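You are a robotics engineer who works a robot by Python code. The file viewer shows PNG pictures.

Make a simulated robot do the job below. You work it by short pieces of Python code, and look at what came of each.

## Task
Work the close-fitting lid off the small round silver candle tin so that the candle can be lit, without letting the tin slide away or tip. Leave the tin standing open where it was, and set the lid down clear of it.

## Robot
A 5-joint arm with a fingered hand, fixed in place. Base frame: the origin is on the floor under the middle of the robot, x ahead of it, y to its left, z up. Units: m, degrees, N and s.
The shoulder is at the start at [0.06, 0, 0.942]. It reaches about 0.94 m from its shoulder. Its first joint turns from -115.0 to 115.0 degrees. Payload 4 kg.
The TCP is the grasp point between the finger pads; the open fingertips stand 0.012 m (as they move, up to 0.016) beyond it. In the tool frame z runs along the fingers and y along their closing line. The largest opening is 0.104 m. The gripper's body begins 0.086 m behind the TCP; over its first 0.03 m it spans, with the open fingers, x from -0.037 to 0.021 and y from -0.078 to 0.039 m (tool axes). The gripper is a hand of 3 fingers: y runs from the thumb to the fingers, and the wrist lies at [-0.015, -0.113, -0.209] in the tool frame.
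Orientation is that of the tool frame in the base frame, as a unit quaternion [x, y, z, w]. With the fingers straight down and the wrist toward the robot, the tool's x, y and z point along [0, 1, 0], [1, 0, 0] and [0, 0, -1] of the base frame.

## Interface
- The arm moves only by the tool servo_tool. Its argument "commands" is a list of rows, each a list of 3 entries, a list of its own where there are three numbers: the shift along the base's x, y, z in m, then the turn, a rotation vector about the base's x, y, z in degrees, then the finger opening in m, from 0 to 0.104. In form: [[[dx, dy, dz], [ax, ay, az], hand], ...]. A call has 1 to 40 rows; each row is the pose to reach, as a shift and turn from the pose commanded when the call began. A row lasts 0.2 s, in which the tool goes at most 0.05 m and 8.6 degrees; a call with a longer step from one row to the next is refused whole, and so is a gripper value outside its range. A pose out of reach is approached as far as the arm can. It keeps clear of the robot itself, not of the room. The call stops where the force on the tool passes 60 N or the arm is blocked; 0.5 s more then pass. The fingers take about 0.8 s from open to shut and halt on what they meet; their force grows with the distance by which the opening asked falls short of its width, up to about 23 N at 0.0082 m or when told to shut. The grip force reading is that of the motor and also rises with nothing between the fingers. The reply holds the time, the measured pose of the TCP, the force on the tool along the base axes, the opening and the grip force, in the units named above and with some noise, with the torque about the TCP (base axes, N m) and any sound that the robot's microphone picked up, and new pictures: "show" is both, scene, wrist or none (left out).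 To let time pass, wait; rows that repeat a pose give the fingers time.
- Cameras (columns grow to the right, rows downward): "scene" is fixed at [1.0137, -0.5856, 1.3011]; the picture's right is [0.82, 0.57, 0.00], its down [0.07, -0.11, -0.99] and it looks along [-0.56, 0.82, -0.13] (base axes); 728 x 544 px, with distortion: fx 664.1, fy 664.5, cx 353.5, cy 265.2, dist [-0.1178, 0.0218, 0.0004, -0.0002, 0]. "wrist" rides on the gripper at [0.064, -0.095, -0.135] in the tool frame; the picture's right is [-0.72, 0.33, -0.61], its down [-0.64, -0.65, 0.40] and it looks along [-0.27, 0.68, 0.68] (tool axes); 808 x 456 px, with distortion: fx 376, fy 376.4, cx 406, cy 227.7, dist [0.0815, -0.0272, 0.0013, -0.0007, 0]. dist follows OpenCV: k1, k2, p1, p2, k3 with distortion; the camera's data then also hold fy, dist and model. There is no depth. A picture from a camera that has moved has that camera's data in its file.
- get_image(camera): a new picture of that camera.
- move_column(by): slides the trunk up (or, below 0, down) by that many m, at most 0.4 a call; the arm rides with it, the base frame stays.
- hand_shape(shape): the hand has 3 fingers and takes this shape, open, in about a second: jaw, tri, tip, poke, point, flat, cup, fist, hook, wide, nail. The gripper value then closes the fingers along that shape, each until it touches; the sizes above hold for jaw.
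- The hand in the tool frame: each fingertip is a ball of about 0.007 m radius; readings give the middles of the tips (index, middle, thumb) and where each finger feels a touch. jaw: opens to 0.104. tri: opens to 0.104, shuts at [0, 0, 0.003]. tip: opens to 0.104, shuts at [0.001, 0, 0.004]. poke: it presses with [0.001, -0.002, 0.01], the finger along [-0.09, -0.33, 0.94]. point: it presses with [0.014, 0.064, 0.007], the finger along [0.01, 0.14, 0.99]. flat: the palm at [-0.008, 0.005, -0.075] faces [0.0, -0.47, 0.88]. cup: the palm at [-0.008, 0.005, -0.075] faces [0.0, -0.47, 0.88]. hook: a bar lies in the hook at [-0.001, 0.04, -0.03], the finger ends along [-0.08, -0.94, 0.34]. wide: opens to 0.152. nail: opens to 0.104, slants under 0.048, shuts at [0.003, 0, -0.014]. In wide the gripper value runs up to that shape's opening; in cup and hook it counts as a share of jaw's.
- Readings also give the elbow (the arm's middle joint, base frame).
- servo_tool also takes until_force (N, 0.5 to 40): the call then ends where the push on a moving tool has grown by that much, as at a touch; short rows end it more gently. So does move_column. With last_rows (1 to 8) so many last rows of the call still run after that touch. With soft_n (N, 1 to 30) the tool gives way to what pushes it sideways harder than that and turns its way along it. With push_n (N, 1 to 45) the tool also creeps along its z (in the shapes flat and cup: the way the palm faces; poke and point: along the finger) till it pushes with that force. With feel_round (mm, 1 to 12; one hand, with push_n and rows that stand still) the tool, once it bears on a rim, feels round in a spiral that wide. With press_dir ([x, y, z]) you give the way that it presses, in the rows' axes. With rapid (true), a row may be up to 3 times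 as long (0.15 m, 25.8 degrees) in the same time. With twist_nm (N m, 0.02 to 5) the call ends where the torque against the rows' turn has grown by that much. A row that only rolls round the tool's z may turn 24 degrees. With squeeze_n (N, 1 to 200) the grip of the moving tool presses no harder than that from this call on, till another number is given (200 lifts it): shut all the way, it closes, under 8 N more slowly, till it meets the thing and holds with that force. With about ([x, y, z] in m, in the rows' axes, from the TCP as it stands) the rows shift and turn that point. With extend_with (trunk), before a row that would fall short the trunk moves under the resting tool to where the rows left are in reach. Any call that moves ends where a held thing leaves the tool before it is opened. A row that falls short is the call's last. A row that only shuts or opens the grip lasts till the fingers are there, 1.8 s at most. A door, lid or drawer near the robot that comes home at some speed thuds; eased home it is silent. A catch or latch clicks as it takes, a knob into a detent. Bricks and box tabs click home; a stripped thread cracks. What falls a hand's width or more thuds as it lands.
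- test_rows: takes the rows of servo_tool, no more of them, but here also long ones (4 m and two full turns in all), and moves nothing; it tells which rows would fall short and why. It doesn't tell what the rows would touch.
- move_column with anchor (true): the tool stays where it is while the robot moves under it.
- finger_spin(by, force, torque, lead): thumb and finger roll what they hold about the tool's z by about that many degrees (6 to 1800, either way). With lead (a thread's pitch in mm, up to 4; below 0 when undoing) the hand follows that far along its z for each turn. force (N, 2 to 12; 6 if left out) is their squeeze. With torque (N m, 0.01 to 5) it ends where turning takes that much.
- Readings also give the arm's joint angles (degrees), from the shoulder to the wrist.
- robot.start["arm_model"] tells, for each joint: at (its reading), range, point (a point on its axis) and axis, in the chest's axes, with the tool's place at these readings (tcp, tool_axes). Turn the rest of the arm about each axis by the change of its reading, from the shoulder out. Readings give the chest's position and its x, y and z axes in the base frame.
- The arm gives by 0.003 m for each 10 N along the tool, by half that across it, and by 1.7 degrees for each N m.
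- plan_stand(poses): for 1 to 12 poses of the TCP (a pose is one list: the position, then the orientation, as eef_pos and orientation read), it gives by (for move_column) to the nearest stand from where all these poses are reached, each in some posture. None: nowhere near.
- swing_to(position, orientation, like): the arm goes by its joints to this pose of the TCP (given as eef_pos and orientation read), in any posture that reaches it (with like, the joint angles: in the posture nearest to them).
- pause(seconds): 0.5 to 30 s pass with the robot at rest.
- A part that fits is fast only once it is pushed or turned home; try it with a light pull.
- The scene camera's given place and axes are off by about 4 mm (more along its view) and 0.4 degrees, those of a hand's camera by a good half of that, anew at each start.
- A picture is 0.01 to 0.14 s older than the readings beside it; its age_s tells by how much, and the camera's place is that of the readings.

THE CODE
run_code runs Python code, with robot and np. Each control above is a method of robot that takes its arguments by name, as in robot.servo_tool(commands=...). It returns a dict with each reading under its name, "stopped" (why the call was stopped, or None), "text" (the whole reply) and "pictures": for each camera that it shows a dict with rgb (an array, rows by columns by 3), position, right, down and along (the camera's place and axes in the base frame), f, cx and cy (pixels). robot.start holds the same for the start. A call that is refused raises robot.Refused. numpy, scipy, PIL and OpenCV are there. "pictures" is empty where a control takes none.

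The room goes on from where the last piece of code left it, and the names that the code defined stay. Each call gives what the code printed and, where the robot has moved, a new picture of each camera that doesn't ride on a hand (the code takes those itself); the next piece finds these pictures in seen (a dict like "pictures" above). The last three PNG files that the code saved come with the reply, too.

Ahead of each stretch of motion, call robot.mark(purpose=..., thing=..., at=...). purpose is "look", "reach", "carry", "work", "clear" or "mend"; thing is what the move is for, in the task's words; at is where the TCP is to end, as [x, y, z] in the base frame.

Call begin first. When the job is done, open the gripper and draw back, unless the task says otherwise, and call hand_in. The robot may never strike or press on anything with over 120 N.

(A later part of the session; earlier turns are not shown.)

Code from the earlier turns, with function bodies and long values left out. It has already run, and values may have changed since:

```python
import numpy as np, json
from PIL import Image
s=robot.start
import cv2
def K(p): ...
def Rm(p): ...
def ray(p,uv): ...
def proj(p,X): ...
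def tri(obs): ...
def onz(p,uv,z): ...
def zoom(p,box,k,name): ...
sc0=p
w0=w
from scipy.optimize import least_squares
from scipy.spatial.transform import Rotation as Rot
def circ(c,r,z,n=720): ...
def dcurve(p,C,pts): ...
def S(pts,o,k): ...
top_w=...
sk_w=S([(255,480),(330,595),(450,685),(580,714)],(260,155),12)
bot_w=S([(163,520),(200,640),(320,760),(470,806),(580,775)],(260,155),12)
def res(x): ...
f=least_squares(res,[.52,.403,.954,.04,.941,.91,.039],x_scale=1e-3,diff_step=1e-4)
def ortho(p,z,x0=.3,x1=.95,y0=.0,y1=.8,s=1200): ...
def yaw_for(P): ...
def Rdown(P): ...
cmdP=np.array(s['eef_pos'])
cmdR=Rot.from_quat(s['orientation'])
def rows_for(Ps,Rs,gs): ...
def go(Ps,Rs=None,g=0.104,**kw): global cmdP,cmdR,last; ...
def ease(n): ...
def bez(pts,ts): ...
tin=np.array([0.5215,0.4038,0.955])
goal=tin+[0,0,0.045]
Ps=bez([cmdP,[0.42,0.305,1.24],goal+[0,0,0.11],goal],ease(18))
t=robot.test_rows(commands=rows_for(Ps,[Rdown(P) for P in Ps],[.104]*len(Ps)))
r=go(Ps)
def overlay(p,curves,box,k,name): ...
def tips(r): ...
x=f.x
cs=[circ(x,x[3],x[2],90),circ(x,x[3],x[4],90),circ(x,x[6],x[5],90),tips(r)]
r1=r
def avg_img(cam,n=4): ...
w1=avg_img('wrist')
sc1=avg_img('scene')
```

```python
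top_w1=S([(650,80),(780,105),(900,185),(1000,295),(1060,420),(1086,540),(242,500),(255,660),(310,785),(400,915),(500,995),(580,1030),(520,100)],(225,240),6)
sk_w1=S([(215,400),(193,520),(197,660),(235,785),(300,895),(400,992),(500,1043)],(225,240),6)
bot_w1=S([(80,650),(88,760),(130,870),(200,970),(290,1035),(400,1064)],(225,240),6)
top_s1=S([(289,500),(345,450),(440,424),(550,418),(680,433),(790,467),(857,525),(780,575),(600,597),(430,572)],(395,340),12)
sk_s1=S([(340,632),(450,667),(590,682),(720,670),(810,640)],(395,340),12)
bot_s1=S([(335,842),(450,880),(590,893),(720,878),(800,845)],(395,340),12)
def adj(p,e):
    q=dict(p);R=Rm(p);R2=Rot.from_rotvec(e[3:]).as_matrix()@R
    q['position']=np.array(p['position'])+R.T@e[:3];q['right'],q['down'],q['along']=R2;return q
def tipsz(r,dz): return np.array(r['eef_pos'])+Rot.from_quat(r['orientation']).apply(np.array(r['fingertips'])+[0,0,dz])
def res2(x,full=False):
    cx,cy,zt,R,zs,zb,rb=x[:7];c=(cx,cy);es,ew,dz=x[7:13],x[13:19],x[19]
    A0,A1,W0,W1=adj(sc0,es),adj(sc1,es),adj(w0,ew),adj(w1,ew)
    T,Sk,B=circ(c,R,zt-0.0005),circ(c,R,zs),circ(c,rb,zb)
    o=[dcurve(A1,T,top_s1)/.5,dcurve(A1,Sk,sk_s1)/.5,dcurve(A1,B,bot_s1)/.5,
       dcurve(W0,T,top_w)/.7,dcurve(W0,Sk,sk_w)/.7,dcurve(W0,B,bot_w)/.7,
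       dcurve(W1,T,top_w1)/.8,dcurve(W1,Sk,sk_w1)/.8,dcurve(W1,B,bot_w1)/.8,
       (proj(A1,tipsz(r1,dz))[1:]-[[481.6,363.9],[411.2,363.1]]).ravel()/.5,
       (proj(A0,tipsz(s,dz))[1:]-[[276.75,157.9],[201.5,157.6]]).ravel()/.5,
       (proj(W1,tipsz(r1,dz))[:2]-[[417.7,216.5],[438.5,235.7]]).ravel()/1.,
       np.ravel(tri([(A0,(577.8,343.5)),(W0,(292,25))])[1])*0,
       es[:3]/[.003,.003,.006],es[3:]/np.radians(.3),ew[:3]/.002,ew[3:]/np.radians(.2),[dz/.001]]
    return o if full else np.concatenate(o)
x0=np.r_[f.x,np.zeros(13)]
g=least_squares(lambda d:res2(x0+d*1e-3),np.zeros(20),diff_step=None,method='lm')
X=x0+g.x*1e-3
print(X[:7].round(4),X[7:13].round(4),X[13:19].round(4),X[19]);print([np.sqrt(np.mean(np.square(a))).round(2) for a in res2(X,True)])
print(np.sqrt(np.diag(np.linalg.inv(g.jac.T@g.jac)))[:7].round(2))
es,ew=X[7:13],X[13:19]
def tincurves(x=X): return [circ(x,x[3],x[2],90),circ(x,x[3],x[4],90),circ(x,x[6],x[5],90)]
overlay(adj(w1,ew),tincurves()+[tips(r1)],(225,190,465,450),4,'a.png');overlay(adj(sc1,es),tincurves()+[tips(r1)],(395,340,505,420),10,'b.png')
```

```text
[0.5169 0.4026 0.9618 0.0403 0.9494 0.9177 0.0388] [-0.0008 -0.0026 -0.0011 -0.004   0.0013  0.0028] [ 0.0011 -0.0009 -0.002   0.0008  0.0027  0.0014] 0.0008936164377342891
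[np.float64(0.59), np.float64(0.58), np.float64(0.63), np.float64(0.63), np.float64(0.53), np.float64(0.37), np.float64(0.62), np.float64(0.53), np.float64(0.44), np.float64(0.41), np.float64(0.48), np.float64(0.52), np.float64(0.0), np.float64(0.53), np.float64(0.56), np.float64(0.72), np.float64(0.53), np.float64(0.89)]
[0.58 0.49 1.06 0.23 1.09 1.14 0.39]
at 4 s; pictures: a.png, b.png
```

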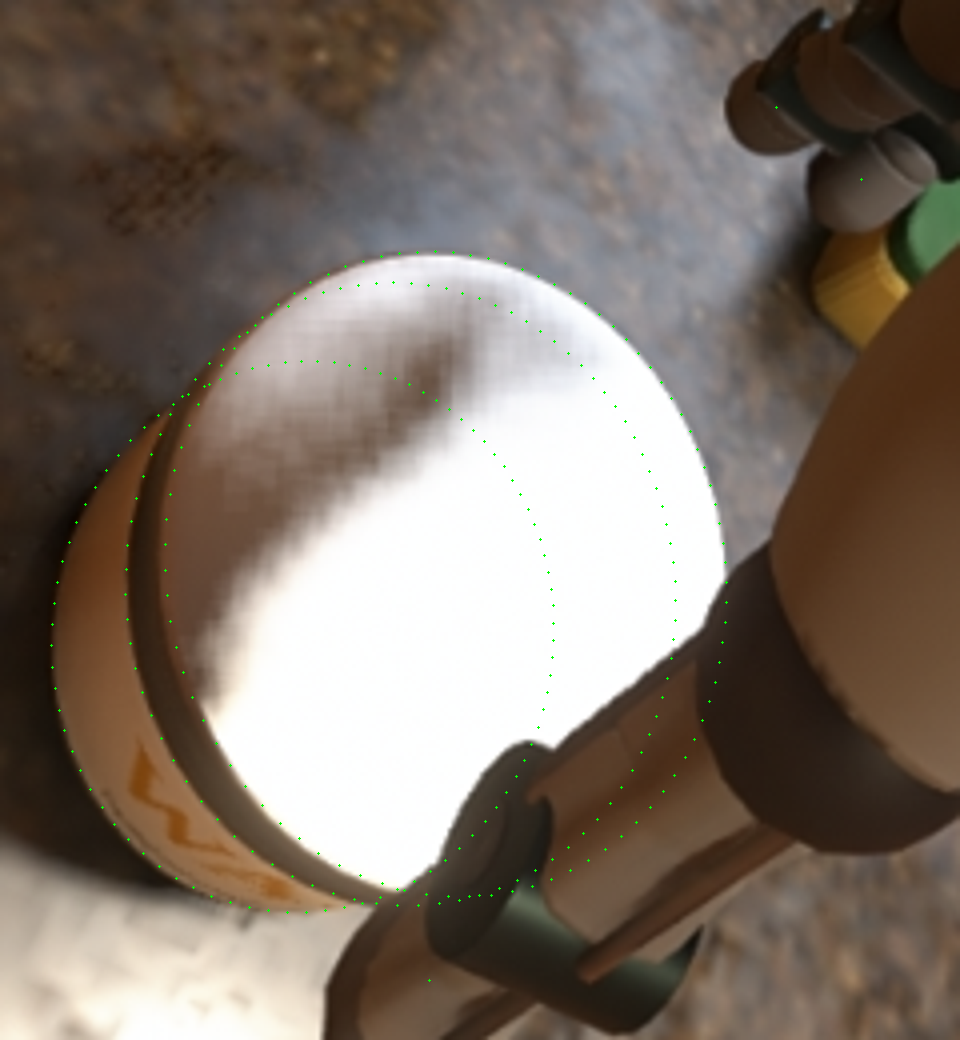

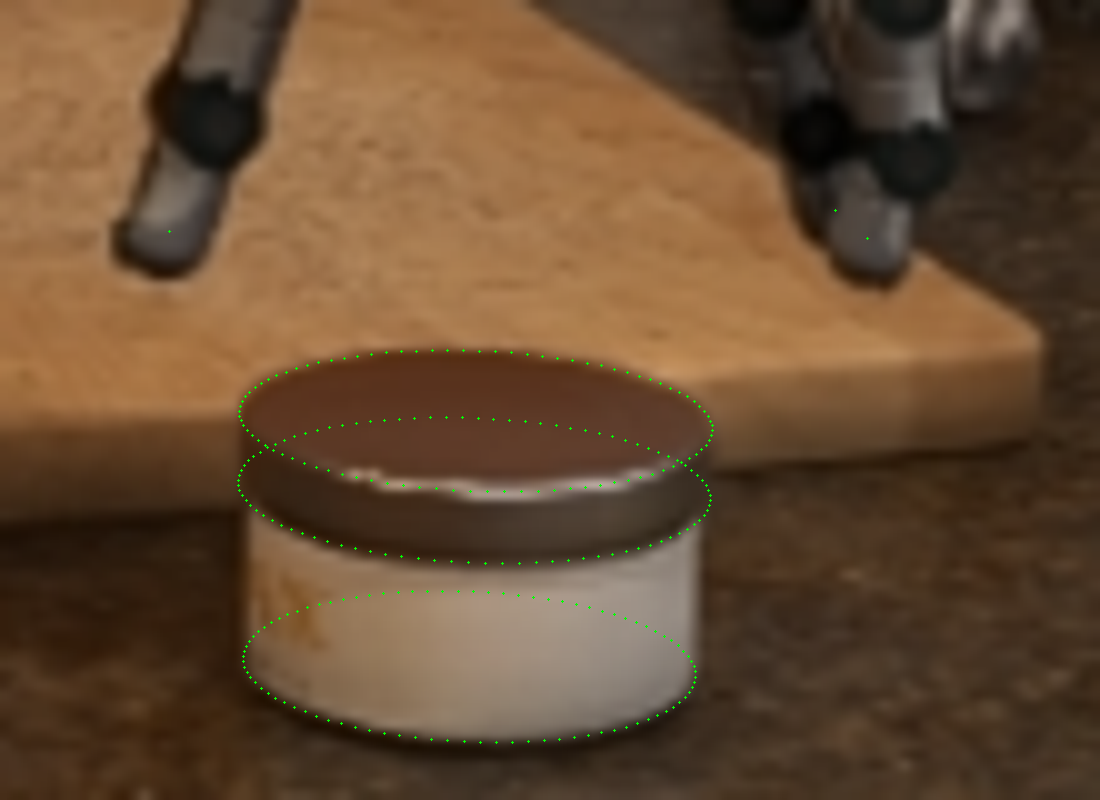

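```python
G=np.array([0.5155,0.4035,0.9605])
robot.mark(purpose='reach',thing='lid of the candle tin',at=G.tolist())
e=ease(6)
Ps=bez([cmdP,G+[0,0,0.025],G],e)
r=go(Ps,g=list(0.104-0.012*e))
print(tips(r).round(4))
def look(r,extra=[]):
    global wl,sl
    wl=adj(avg_img('wrist',2),ew);sl=adj(avg_img('scene',3),es)
    overlay(wl,tincurves()+[tips(r)]+extra,(225,176,505,456),4,'a.png');overlay(sl,tincurves()[1:]+[tips(r)]+extra,(395,345,495,425),12,'b.png')
look(r)
```

```text
t: 5.4
eef_pos: [0.516, 0.4046, 0.9604]
orientation: [0.423, 0.906, 0.002, 0.0]
force: [-0.3, 0.4, -0.3]
moment: [0.01, 0.01, -0.04]
finger_gap: 0.0903
gripper_force: 0.0
shape: jaw
fingertips: [[0.0057, 0.0532, 0.004], [-0.0106, 0.0523, 0.0042], [0.0001, -0.0542, 0.0025]]
joint angles: [-40.1, 19.2, 0.0, 90.0, 0.0, 33.6, 0.1]
elbow: [0.1704, 0.0963, 1.2497]
joints allow a turn about the tool's z of: [0.0, 0.0]
trunk travel left (down, up): [-0.455, 0.535]
chest position: [-0.0, 0.0006, 0.9419]
chest axes: [[1.0, 0.0, 0.0], [0.0, 1.0, -0.0001], [0.0, 0.0001, 1.0]]
[[0.5531 0.4431 0.9566]
 [0.5629 0.4301 0.9564]
 [0.4744 0.3699 0.9577]]
at 5 s; pictures: scene, a.png, b.png
```

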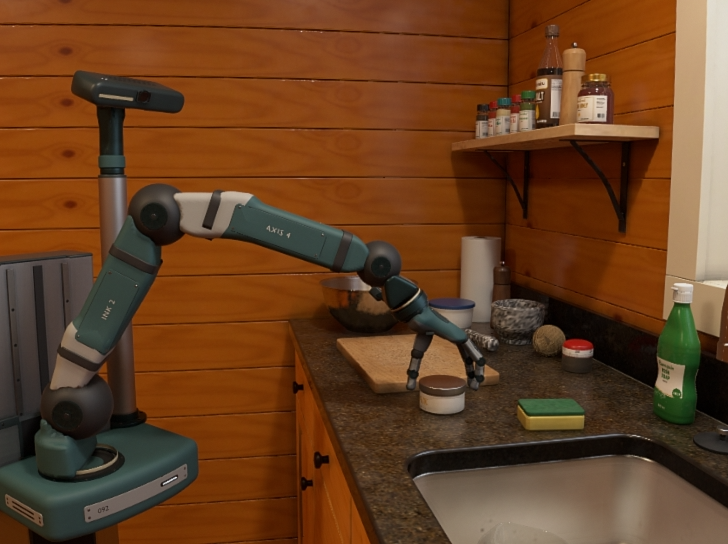

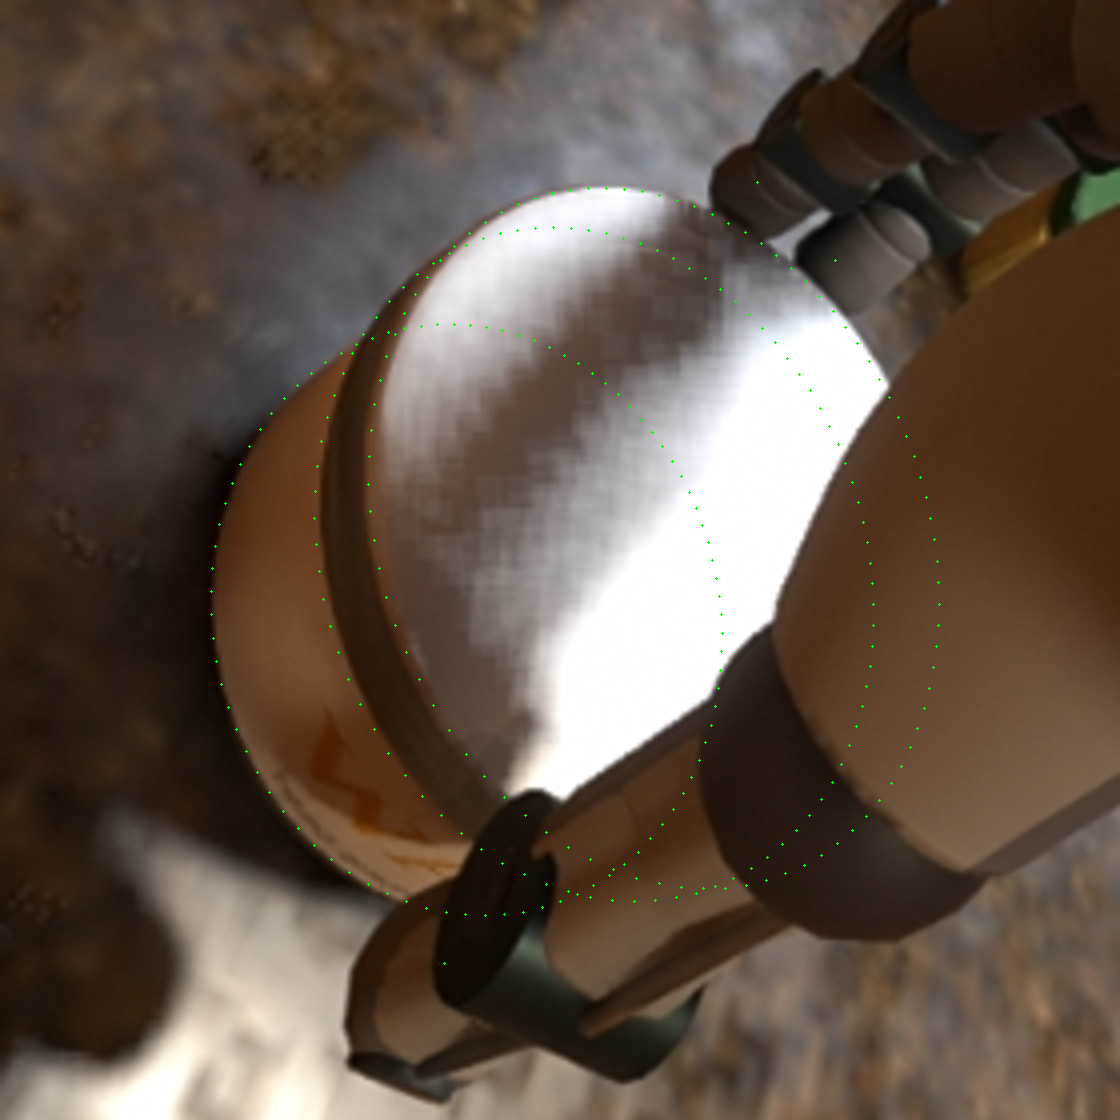

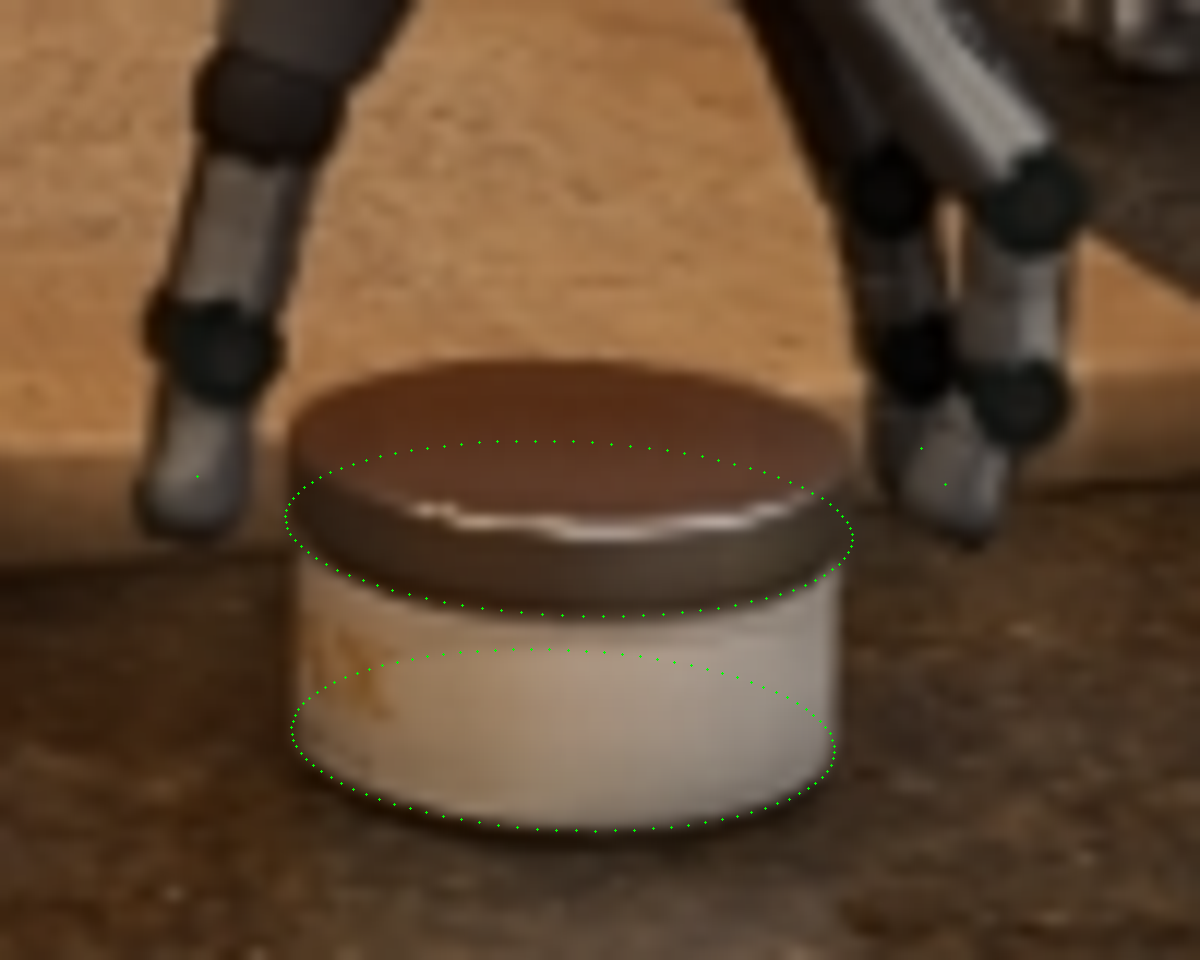

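```python
q=robot.get_image(camera='wrist'); print(list(q.keys()), q['text'])
G=np.array([0.5155,0.4030,0.9590])
robot.mark(purpose='reach',thing='lid of the candle tin',at=G.tolist())
r=go([G,G,G],g=[0.084,0.0,0.0],squeeze_n=12)
print(tips(r).round(4)); look(r)
```

```text
['stopped', 'text', 'taken', 'pictures'] taken
t: 6.7
eef_pos: [0.5135, 0.4037, 0.9582]
orientation: [0.423, 0.906, 0.002, 0.0]
force: [0.1, -0.5, -0.1]
mean force: [0.07, 0.47, -0.18]
moment: [0.03, 0.02, -0.02]
finger_gap: 0.0815
gripper_force: 12.4
shape: jaw
fingertips: [[0.0056, 0.0453, 0.0054], [-0.0116, 0.0446, 0.0051], [-0.0005, -0.047, 0.0036]]
touch: [[0.0064, 0.0398, 0.005], [-0.0091, 0.0405, 0.0042], [0.0005, -0.0417, 0.002]]
joint angles: [-40.1, 19.1, 0.0, 90.3, 0.0, 33.3, 0.1]
elbow: [0.1715, 0.0928, 1.2492]
joints allow a turn about the tool's z of: [0.0, 0.0]
trunk travel left (down, up): [-0.455, 0.535]
chest position: [-0.0, 0.0006, 0.9419]
chest axes: [[1.0, 0.0, 0.0], [0.0, 1.0, -0.0001], [0.0, 0.0001, 1.0]]
[[0.5446 0.4371 0.953 ]
 [0.5551 0.4235 0.9532]
 [0.4778 0.3732 0.9544]]
at 7 s; pictures: scene, a.png, b.png
```

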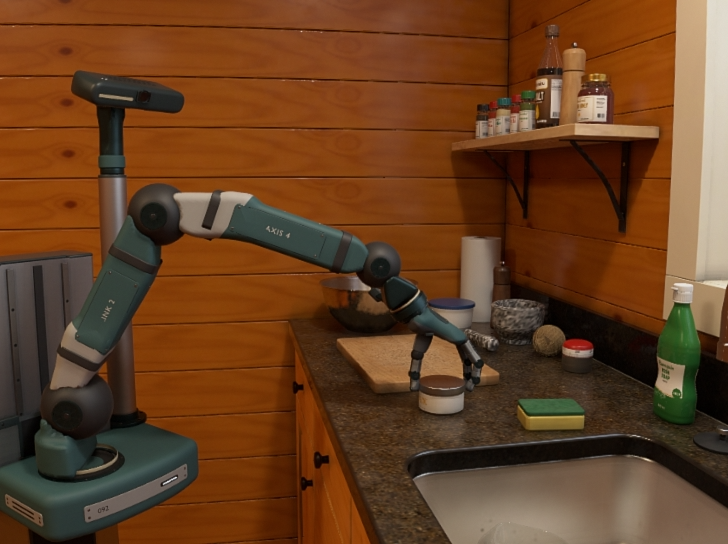

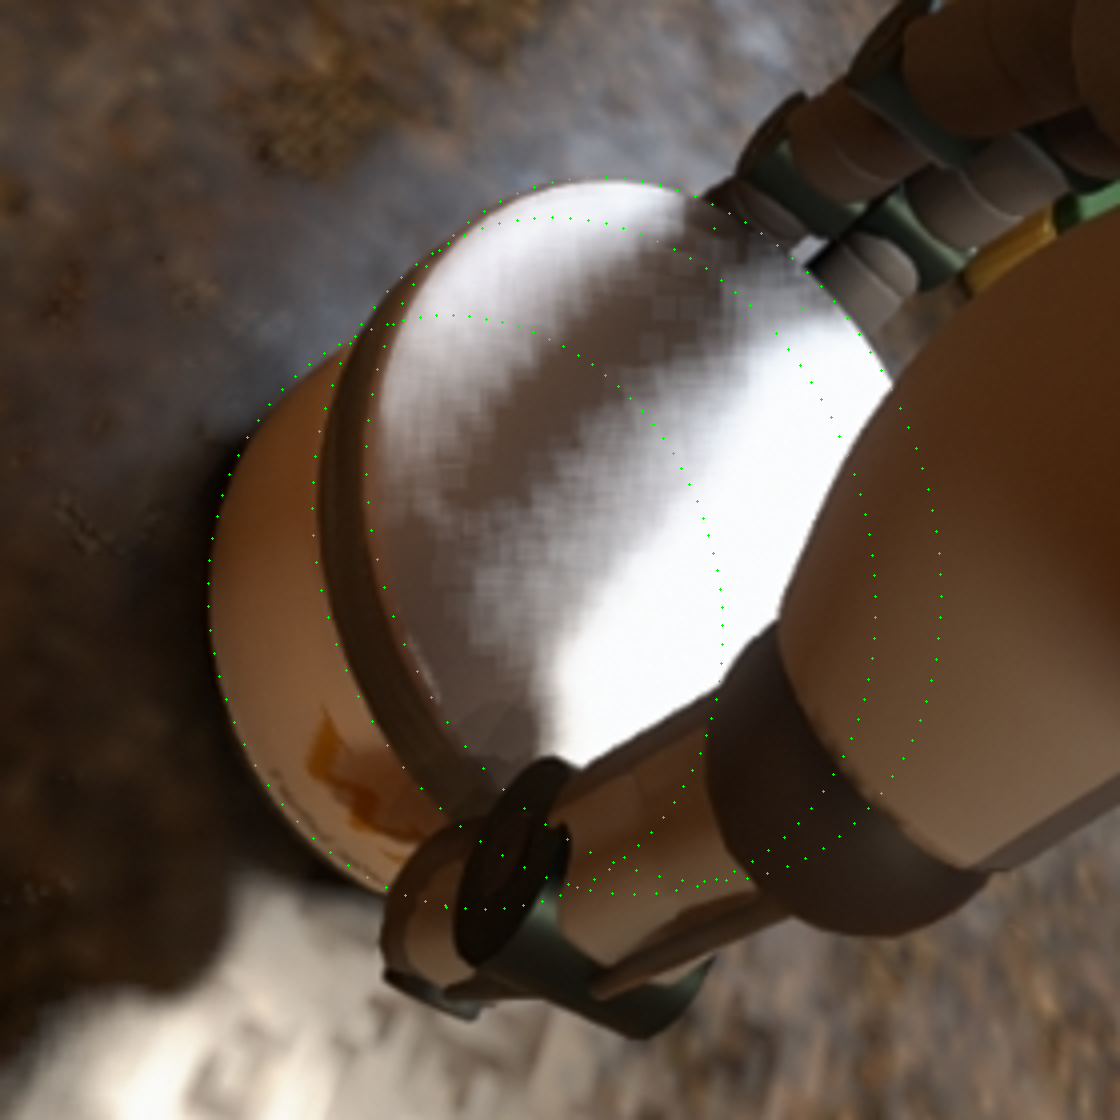

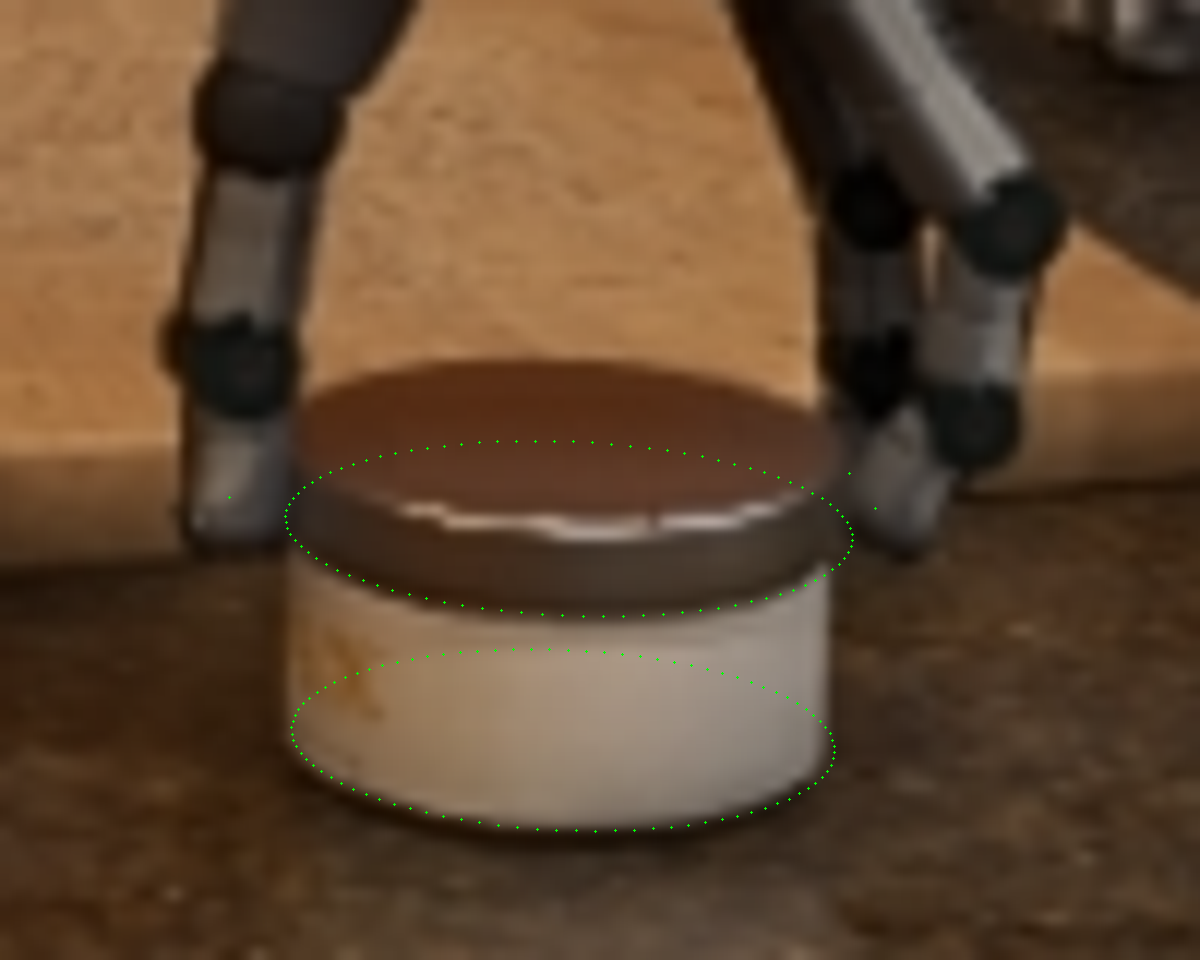

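```python
sg,wg,rg=sl,wl,r
P=G+[0,0,0.005]
robot.mark(purpose='work',thing='lid of the candle tin',at=P.tolist())
r=go([G+[0,0,0.001*i] for i in (1,2,3,4,5,5,5)],g=0.0)
print(tips(r).round(4)); look(r)
```

```text
t: 8.3
eef_pos: [0.5166, 0.4044, 0.9628]
orientation: [0.423, 0.906, 0.002, 0.0]
force: [-0.8, 0.1, -1.1]
mean force: [-0.36, 0.2, -1.31]
moment: [0.0, -0.01, -0.02]
finger_gap: 0.0801
gripper_force: 12.6
shape: jaw
fingertips: [[0.0057, 0.0439, 0.0036], [-0.0109, 0.044, 0.0038], [-0.0005, -0.047, 0.0036]]
touch: [[0.0058, 0.04, 0.0049], [-0.0087, 0.0388, 0.0041], [-0.0002, -0.0421, 0.0021]]
joint angles: [-40.1, 19.1, 0.0, 89.7, 0.0, 34.0, 0.1]
elbow: [0.1715, 0.0928, 1.2492]
joints allow a turn about the tool's z of: [0.0, 0.0]
trunk travel left (down, up): [-0.455, 0.535]
chest position: [0.0001, 0.0007, 0.9419]
chest axes: [[1.0, 0.0, -0.0001], [0.0, 1.0, -0.0003], [0.0001, 0.0003, 1.0]]
[[0.5466 0.437  0.9594]
 [0.5573 0.4243 0.9591]
 [0.4809 0.3739 0.959 ]]
at 8 s; pictures: scene, a.png, b.png
```

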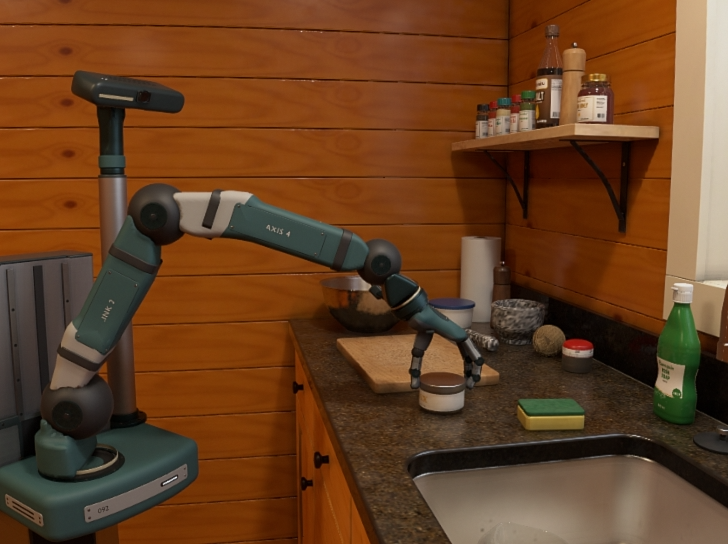

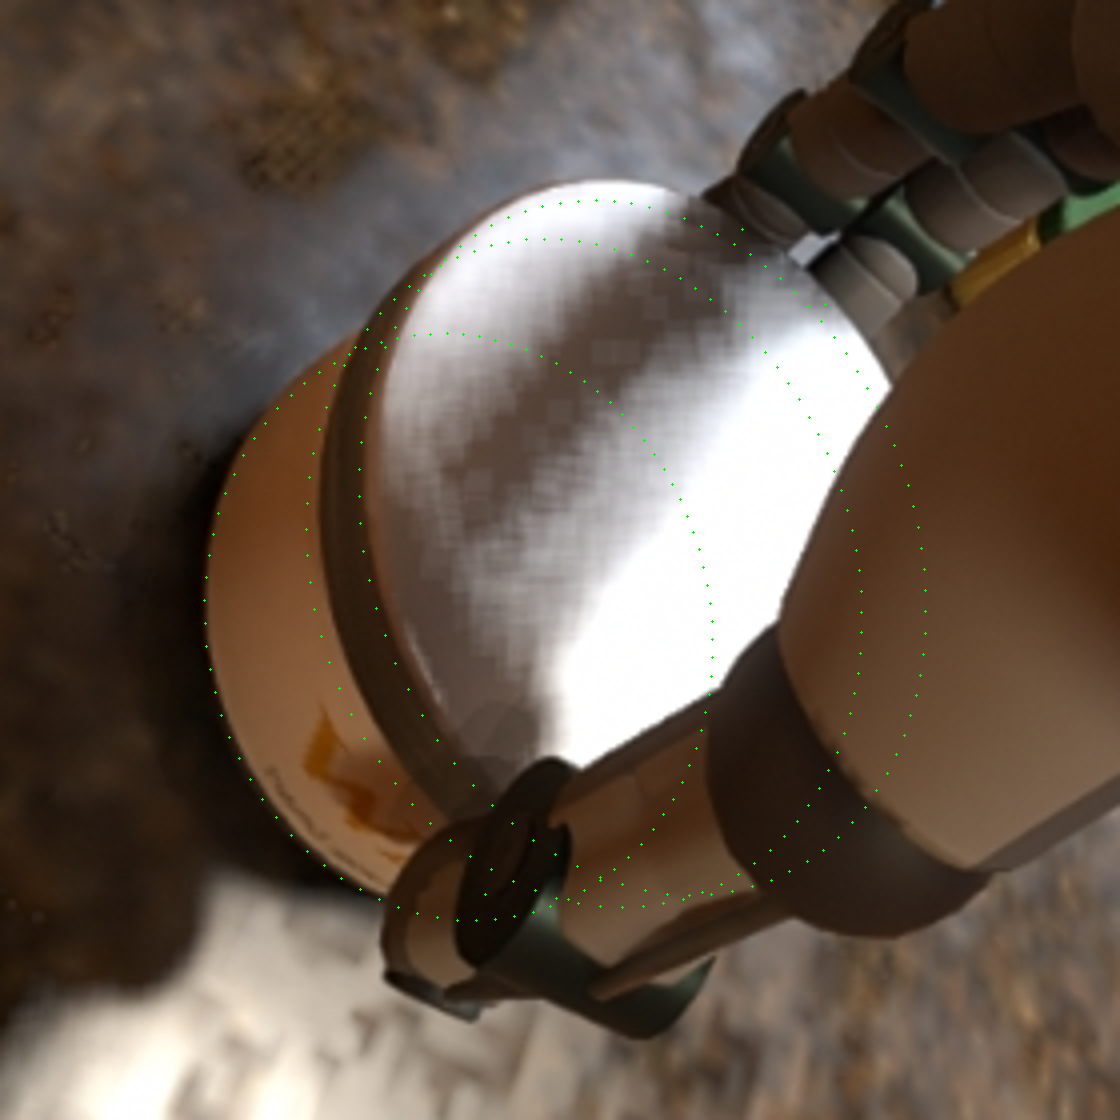

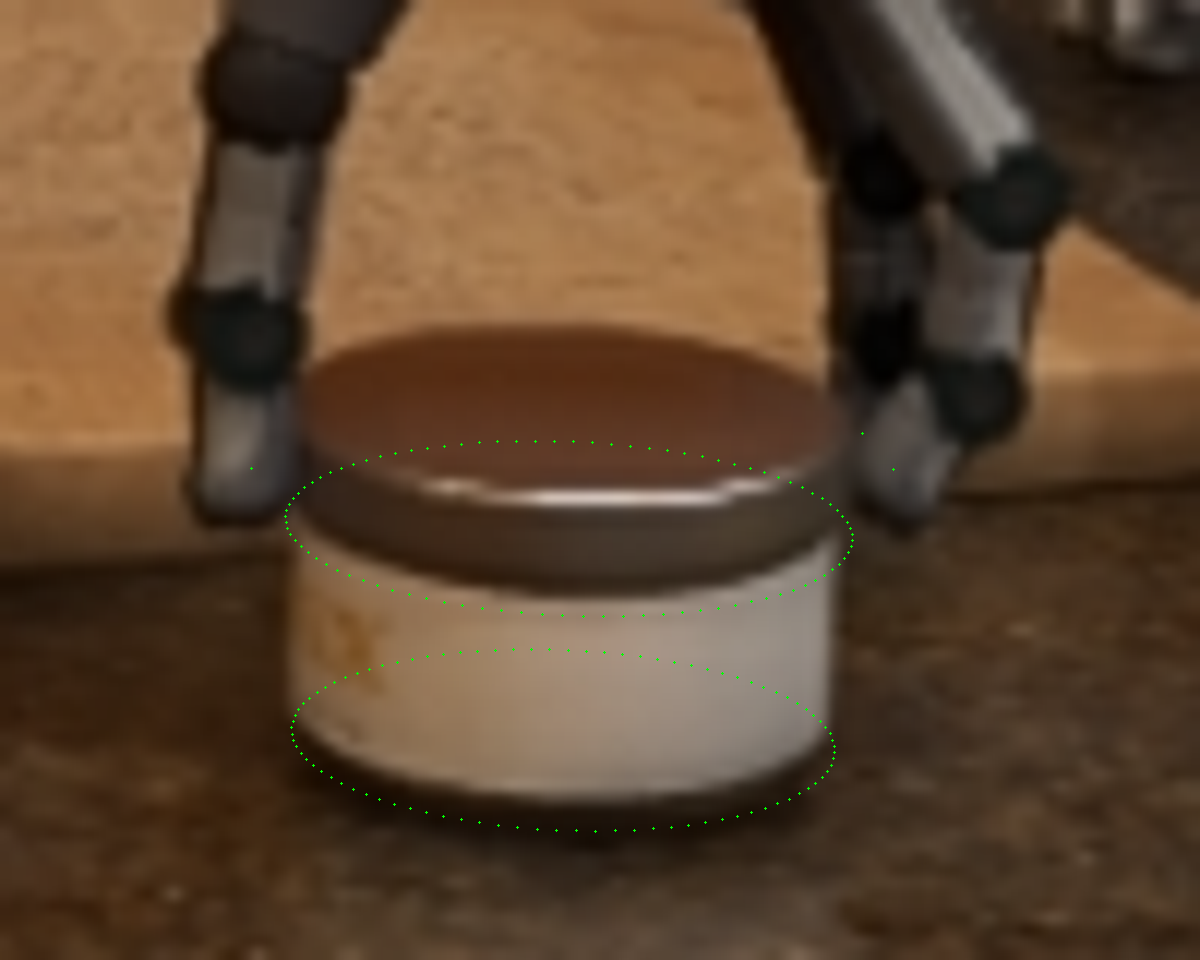

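```python
def pair(ps,box,k,name,gam=0.6):
    ims=[]
    for p in ps:
        a=np.array(Image.fromarray(p['rgb']).crop(box).resize(((box[2]-box[0])*k,(box[3]-box[1])*k),Image.BICUBIC))
        ims.append((255*(a/255.)**gam).astype(np.uint8))
    Image.fromarray(np.hstack(ims)).save(name)
pair([wg,wl],(270,230,360,410),7,'a.png')
def prof(p,row,c0,c1): return p['rgb'][row-2:row+3,c0:c1].astype(float).mean(axis=(0,2))
for p in (wg,wl): print(prof(p,315,270,325).round(0))
def shift(a,b,box):
    A=cv2.cvtColor(a['rgb'],cv2.COLOR_RGB2GRAY).astype(np.float32)[box[1]:box[3],box[0]:box[2]]
    B=cv2.cvtColor(b['rgb'],cv2.COLOR_RGB2GRAY).astype(np.float32)[box[1]:box[3],box[0]:box[2]]
    M=np.eye(2,3,dtype=np.float32);cc,M=cv2.findTransformECC(A,B,M,cv2.MOTION_TRANSLATION,(3,100,1e-6),None,1);return M[:,2].round(2),round(cc,3)
print(shift(wg,wl,(296,352,316,382)))
```

```text
[15. 14. 13. 12. 11. 10.  7. 15. 34. 40. 42. 45. 47. 50. 52. 55. 56. 58.
 59. 60. 61. 61. 62. 63. 64. 65. 66. 66. 67. 68. 68. 68. 67. 65. 63. 36.
 26. 28. 29. 27. 27. 27. 26. 27. 29. 29. 28. 37. 54. 60. 63. 65. 63. 62.
 62.]
[14. 10.  9.  7.  6.  8. 18. 47. 58. 59. 59. 60. 61. 62. 63. 65. 65. 67.
 68. 69. 70. 71. 71. 72. 73. 74. 75. 76. 76. 77. 77. 77. 76. 74. 70. 49.
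 29. 30. 32. 32. 31. 29. 30. 30. 31. 33. 32. 33. 49. 63. 66. 67. 67. 66.
 66.]
(array([-0.59, -0.09], dtype=float32), 0.986)
at 8 s; pictures: a.png
```

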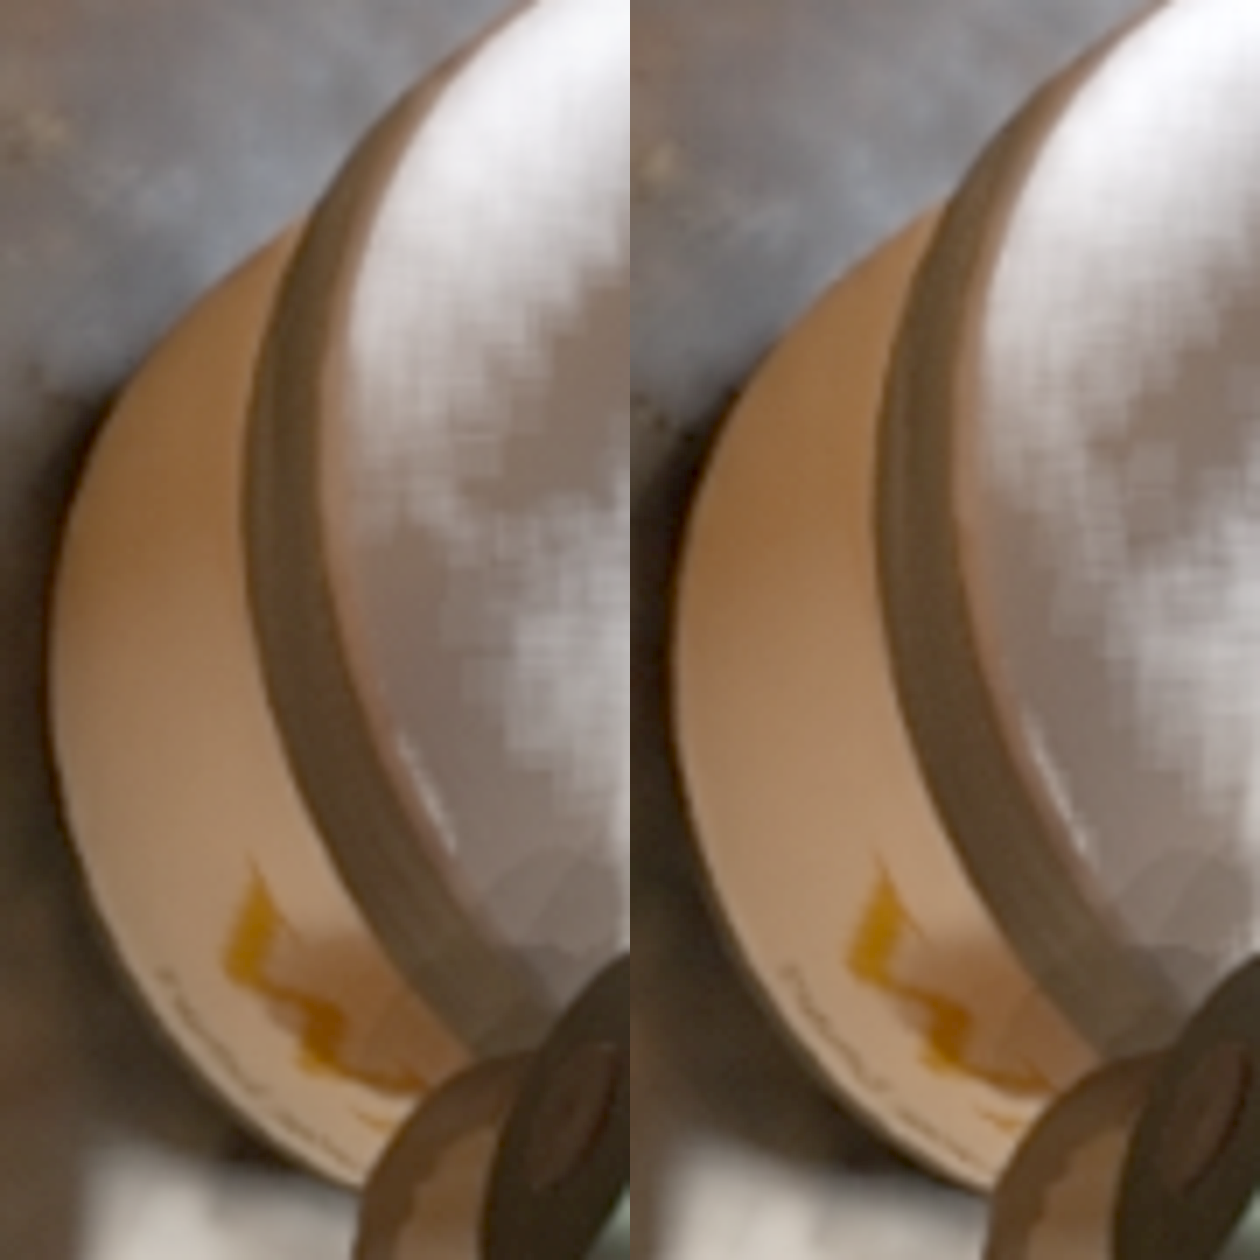

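```python
RG=Rdown(G); ex,ey=RG.apply([1,0,0]),RG.apply([0,1,0]); ez=np.array([0,0,1.])
def pose(th,dy,dz,piv=-0.040):
    A=G+piv*ey; Q=Rot.from_rotvec(np.cross(ey,ez)*np.radians(th))
    return A+Q.apply(G-A)+dy*ey+dz*ez, Q*RG
def run(keys,g=0.0,purpose='work',**kw):
    pr=[pose(*k) for k in keys]
    robot.mark(purpose=purpose,thing='lid of the candle tin',at=pr[-1][0].tolist())
    r=go([a for a,b in pr],[b for a,b in pr],g=g,**kw)
    F=np.array(r.get('mean force',r['force']));M=np.array(r['moment'])
    print('F(y,x,z)',round(F@ey,2),round(F@ex,2),F[2],'Mx',round(M@ex,3),'My',round(M@ey,3)); return r
def look2(r):
    global wl,sl
    wl=adj(avg_img('wrist',2),ew);sl=adj(avg_img('scene',4),es)
    overlay(wl,[tips(r)],(245,176,485,436),4,'a.png');overlay(sl,tincurves()[1:]+[tips(r)],(395,345,495,425),12,'b.png')
r=run([(0,-.001,.003),(0,-.002,.001),(0,-.002,-.001),(0.5,-.002,-.002),(1.5,-.001,-.0028),(2.5,0,-.003),(3.5,.001,-.003),(3.5,.001,-.003),(3.5,.001,-.003)],squeeze_n=20)
look2(r)
```

```text
t: 10.2
eef_pos: [0.5148, 0.4027, 0.9587]
orientation: [0.422, 0.906, 0.024, 0.011]
force: [-2.3, -1.0, 4.7]
mean force: [-2.04, -1.78, 3.53]
moment: [-0.19, 0.21, -0.02]
finger_gap: 0.0774
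gripper_force: 20.4
shape: jaw
fingertips: [[0.0061, 0.0424, 0.0043], [-0.0108, 0.0429, 0.0046], [-0.0008, -0.0474, 0.0029]]
touch: [[0.0056, 0.0385, 0.0037], [-0.009, 0.0394, 0.0039], [0.0009, -0.0412, 0.0024]]
joint angles: [-40.1, 17.8, 0.0, 93.2, 0.0, 29.0, -0.1]
elbow: [0.1682, 0.092, 1.2531]
joints allow a turn about the tool's z of: [0.0, 0.0]
trunk travel left (down, up): [-0.455, 0.535]
chest position: [-0.0003, 0.0004, 0.9419]
chest axes: [[1.0, 0.0, 0.0004], [0.0, 1.0, 0.0001], [-0.0004, -0.0001, 1.0]]
F(y,x,z) -2.71 -0.05 3.53 Mx 0.283 My -0.01
at 10 s; pictures: scene, a.png, b.png
```

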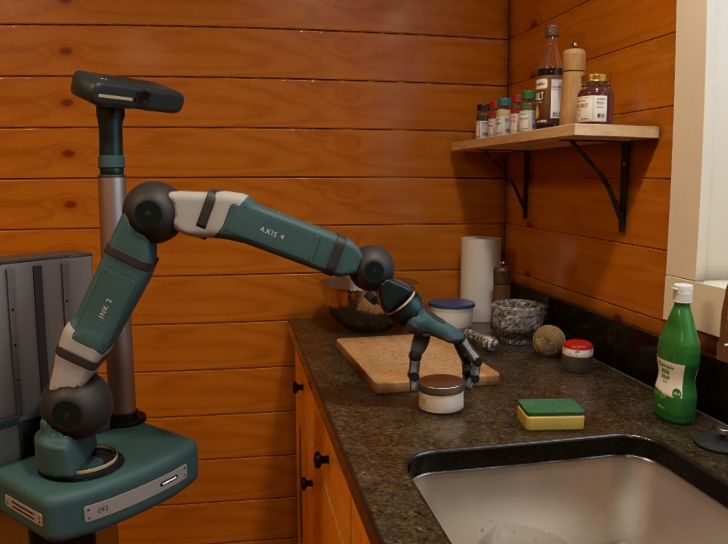

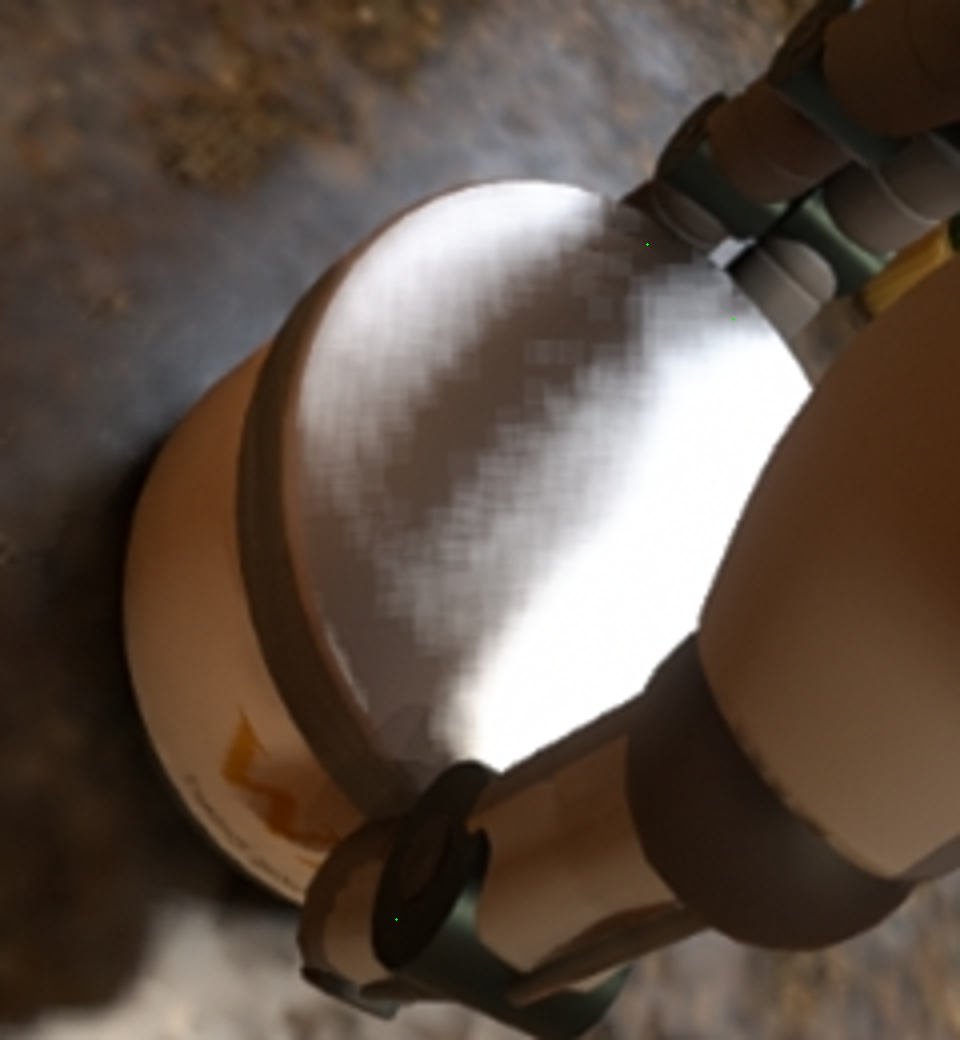

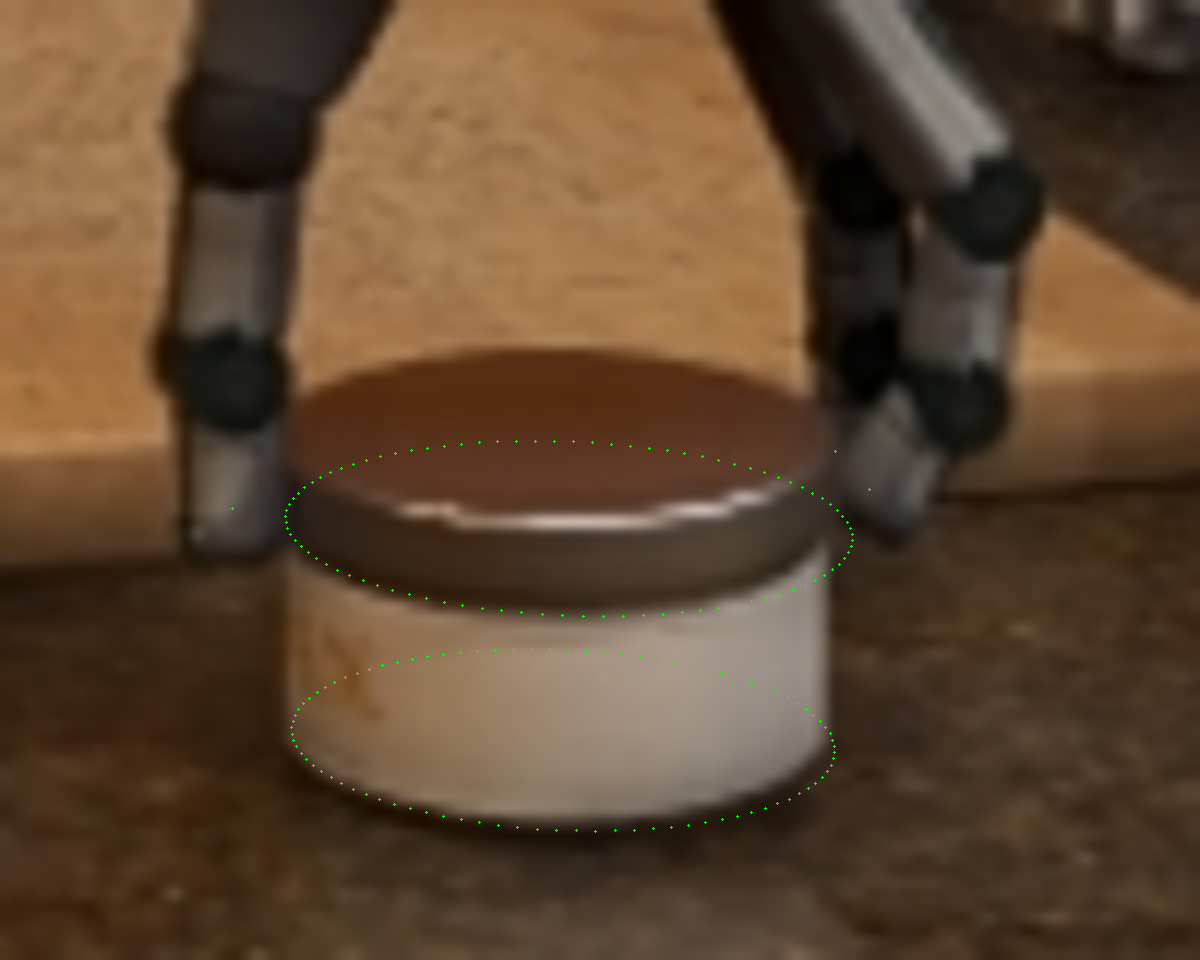

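```python
wa,sa=wl,sl
r=run([(3.5,.001,-.0045),(3.8,.0015,-.006),(4.2,.0025,-.0068),(4.6,.0035,-.007),(4.6,.0035,-.007),(4.6,.0035,-.007)])
look2(r);print(shift(wa,wl,(296,352,316,382)))
```

```text
t: 11.5
eef_pos: [0.5166, 0.4055, 0.9569]
orientation: [0.421, 0.907, 0.029, 0.015]
force: [-2.2, -2.1, 4.5]
mean force: [-1.68, -1.55, 4.77]
moment: [-0.16, 0.25, 0.01]
finger_gap: 0.0768
gripper_force: 20.4
shape: jaw
fingertips: [[0.0061, 0.0424, 0.0043], [-0.0108, 0.0429, 0.0046], [-0.0008, -0.0474, 0.0029]]
touch: [[0.0051, 0.0392, 0.0045], [-0.009, 0.0377, 0.0028], [-0.0003, -0.0431, 0.0023]]
joint angles: [-40.1, 18.0, 0.0, 93.6, 0.0, 27.8, -0.2]
elbow: [0.1655, 0.0875, 1.2506]
joints allow a turn about the tool's z of: [0.0, 0.0]
trunk travel left (down, up): [-0.455, 0.535]
chest position: [-0.0003, 0.0004, 0.9419]
chest axes: [[1.0, 0.0, 0.0004], [0.0, 1.0, 0.0002], [-0.0004, -0.0002, 1.0]]
F(y,x,z) -2.28 -0.11 4.77 Mx 0.294 My 0.038
(array([1.48, 1.99], dtype=float32), 0.843)
at 12 s; pictures: scene, a.png, b.png
```

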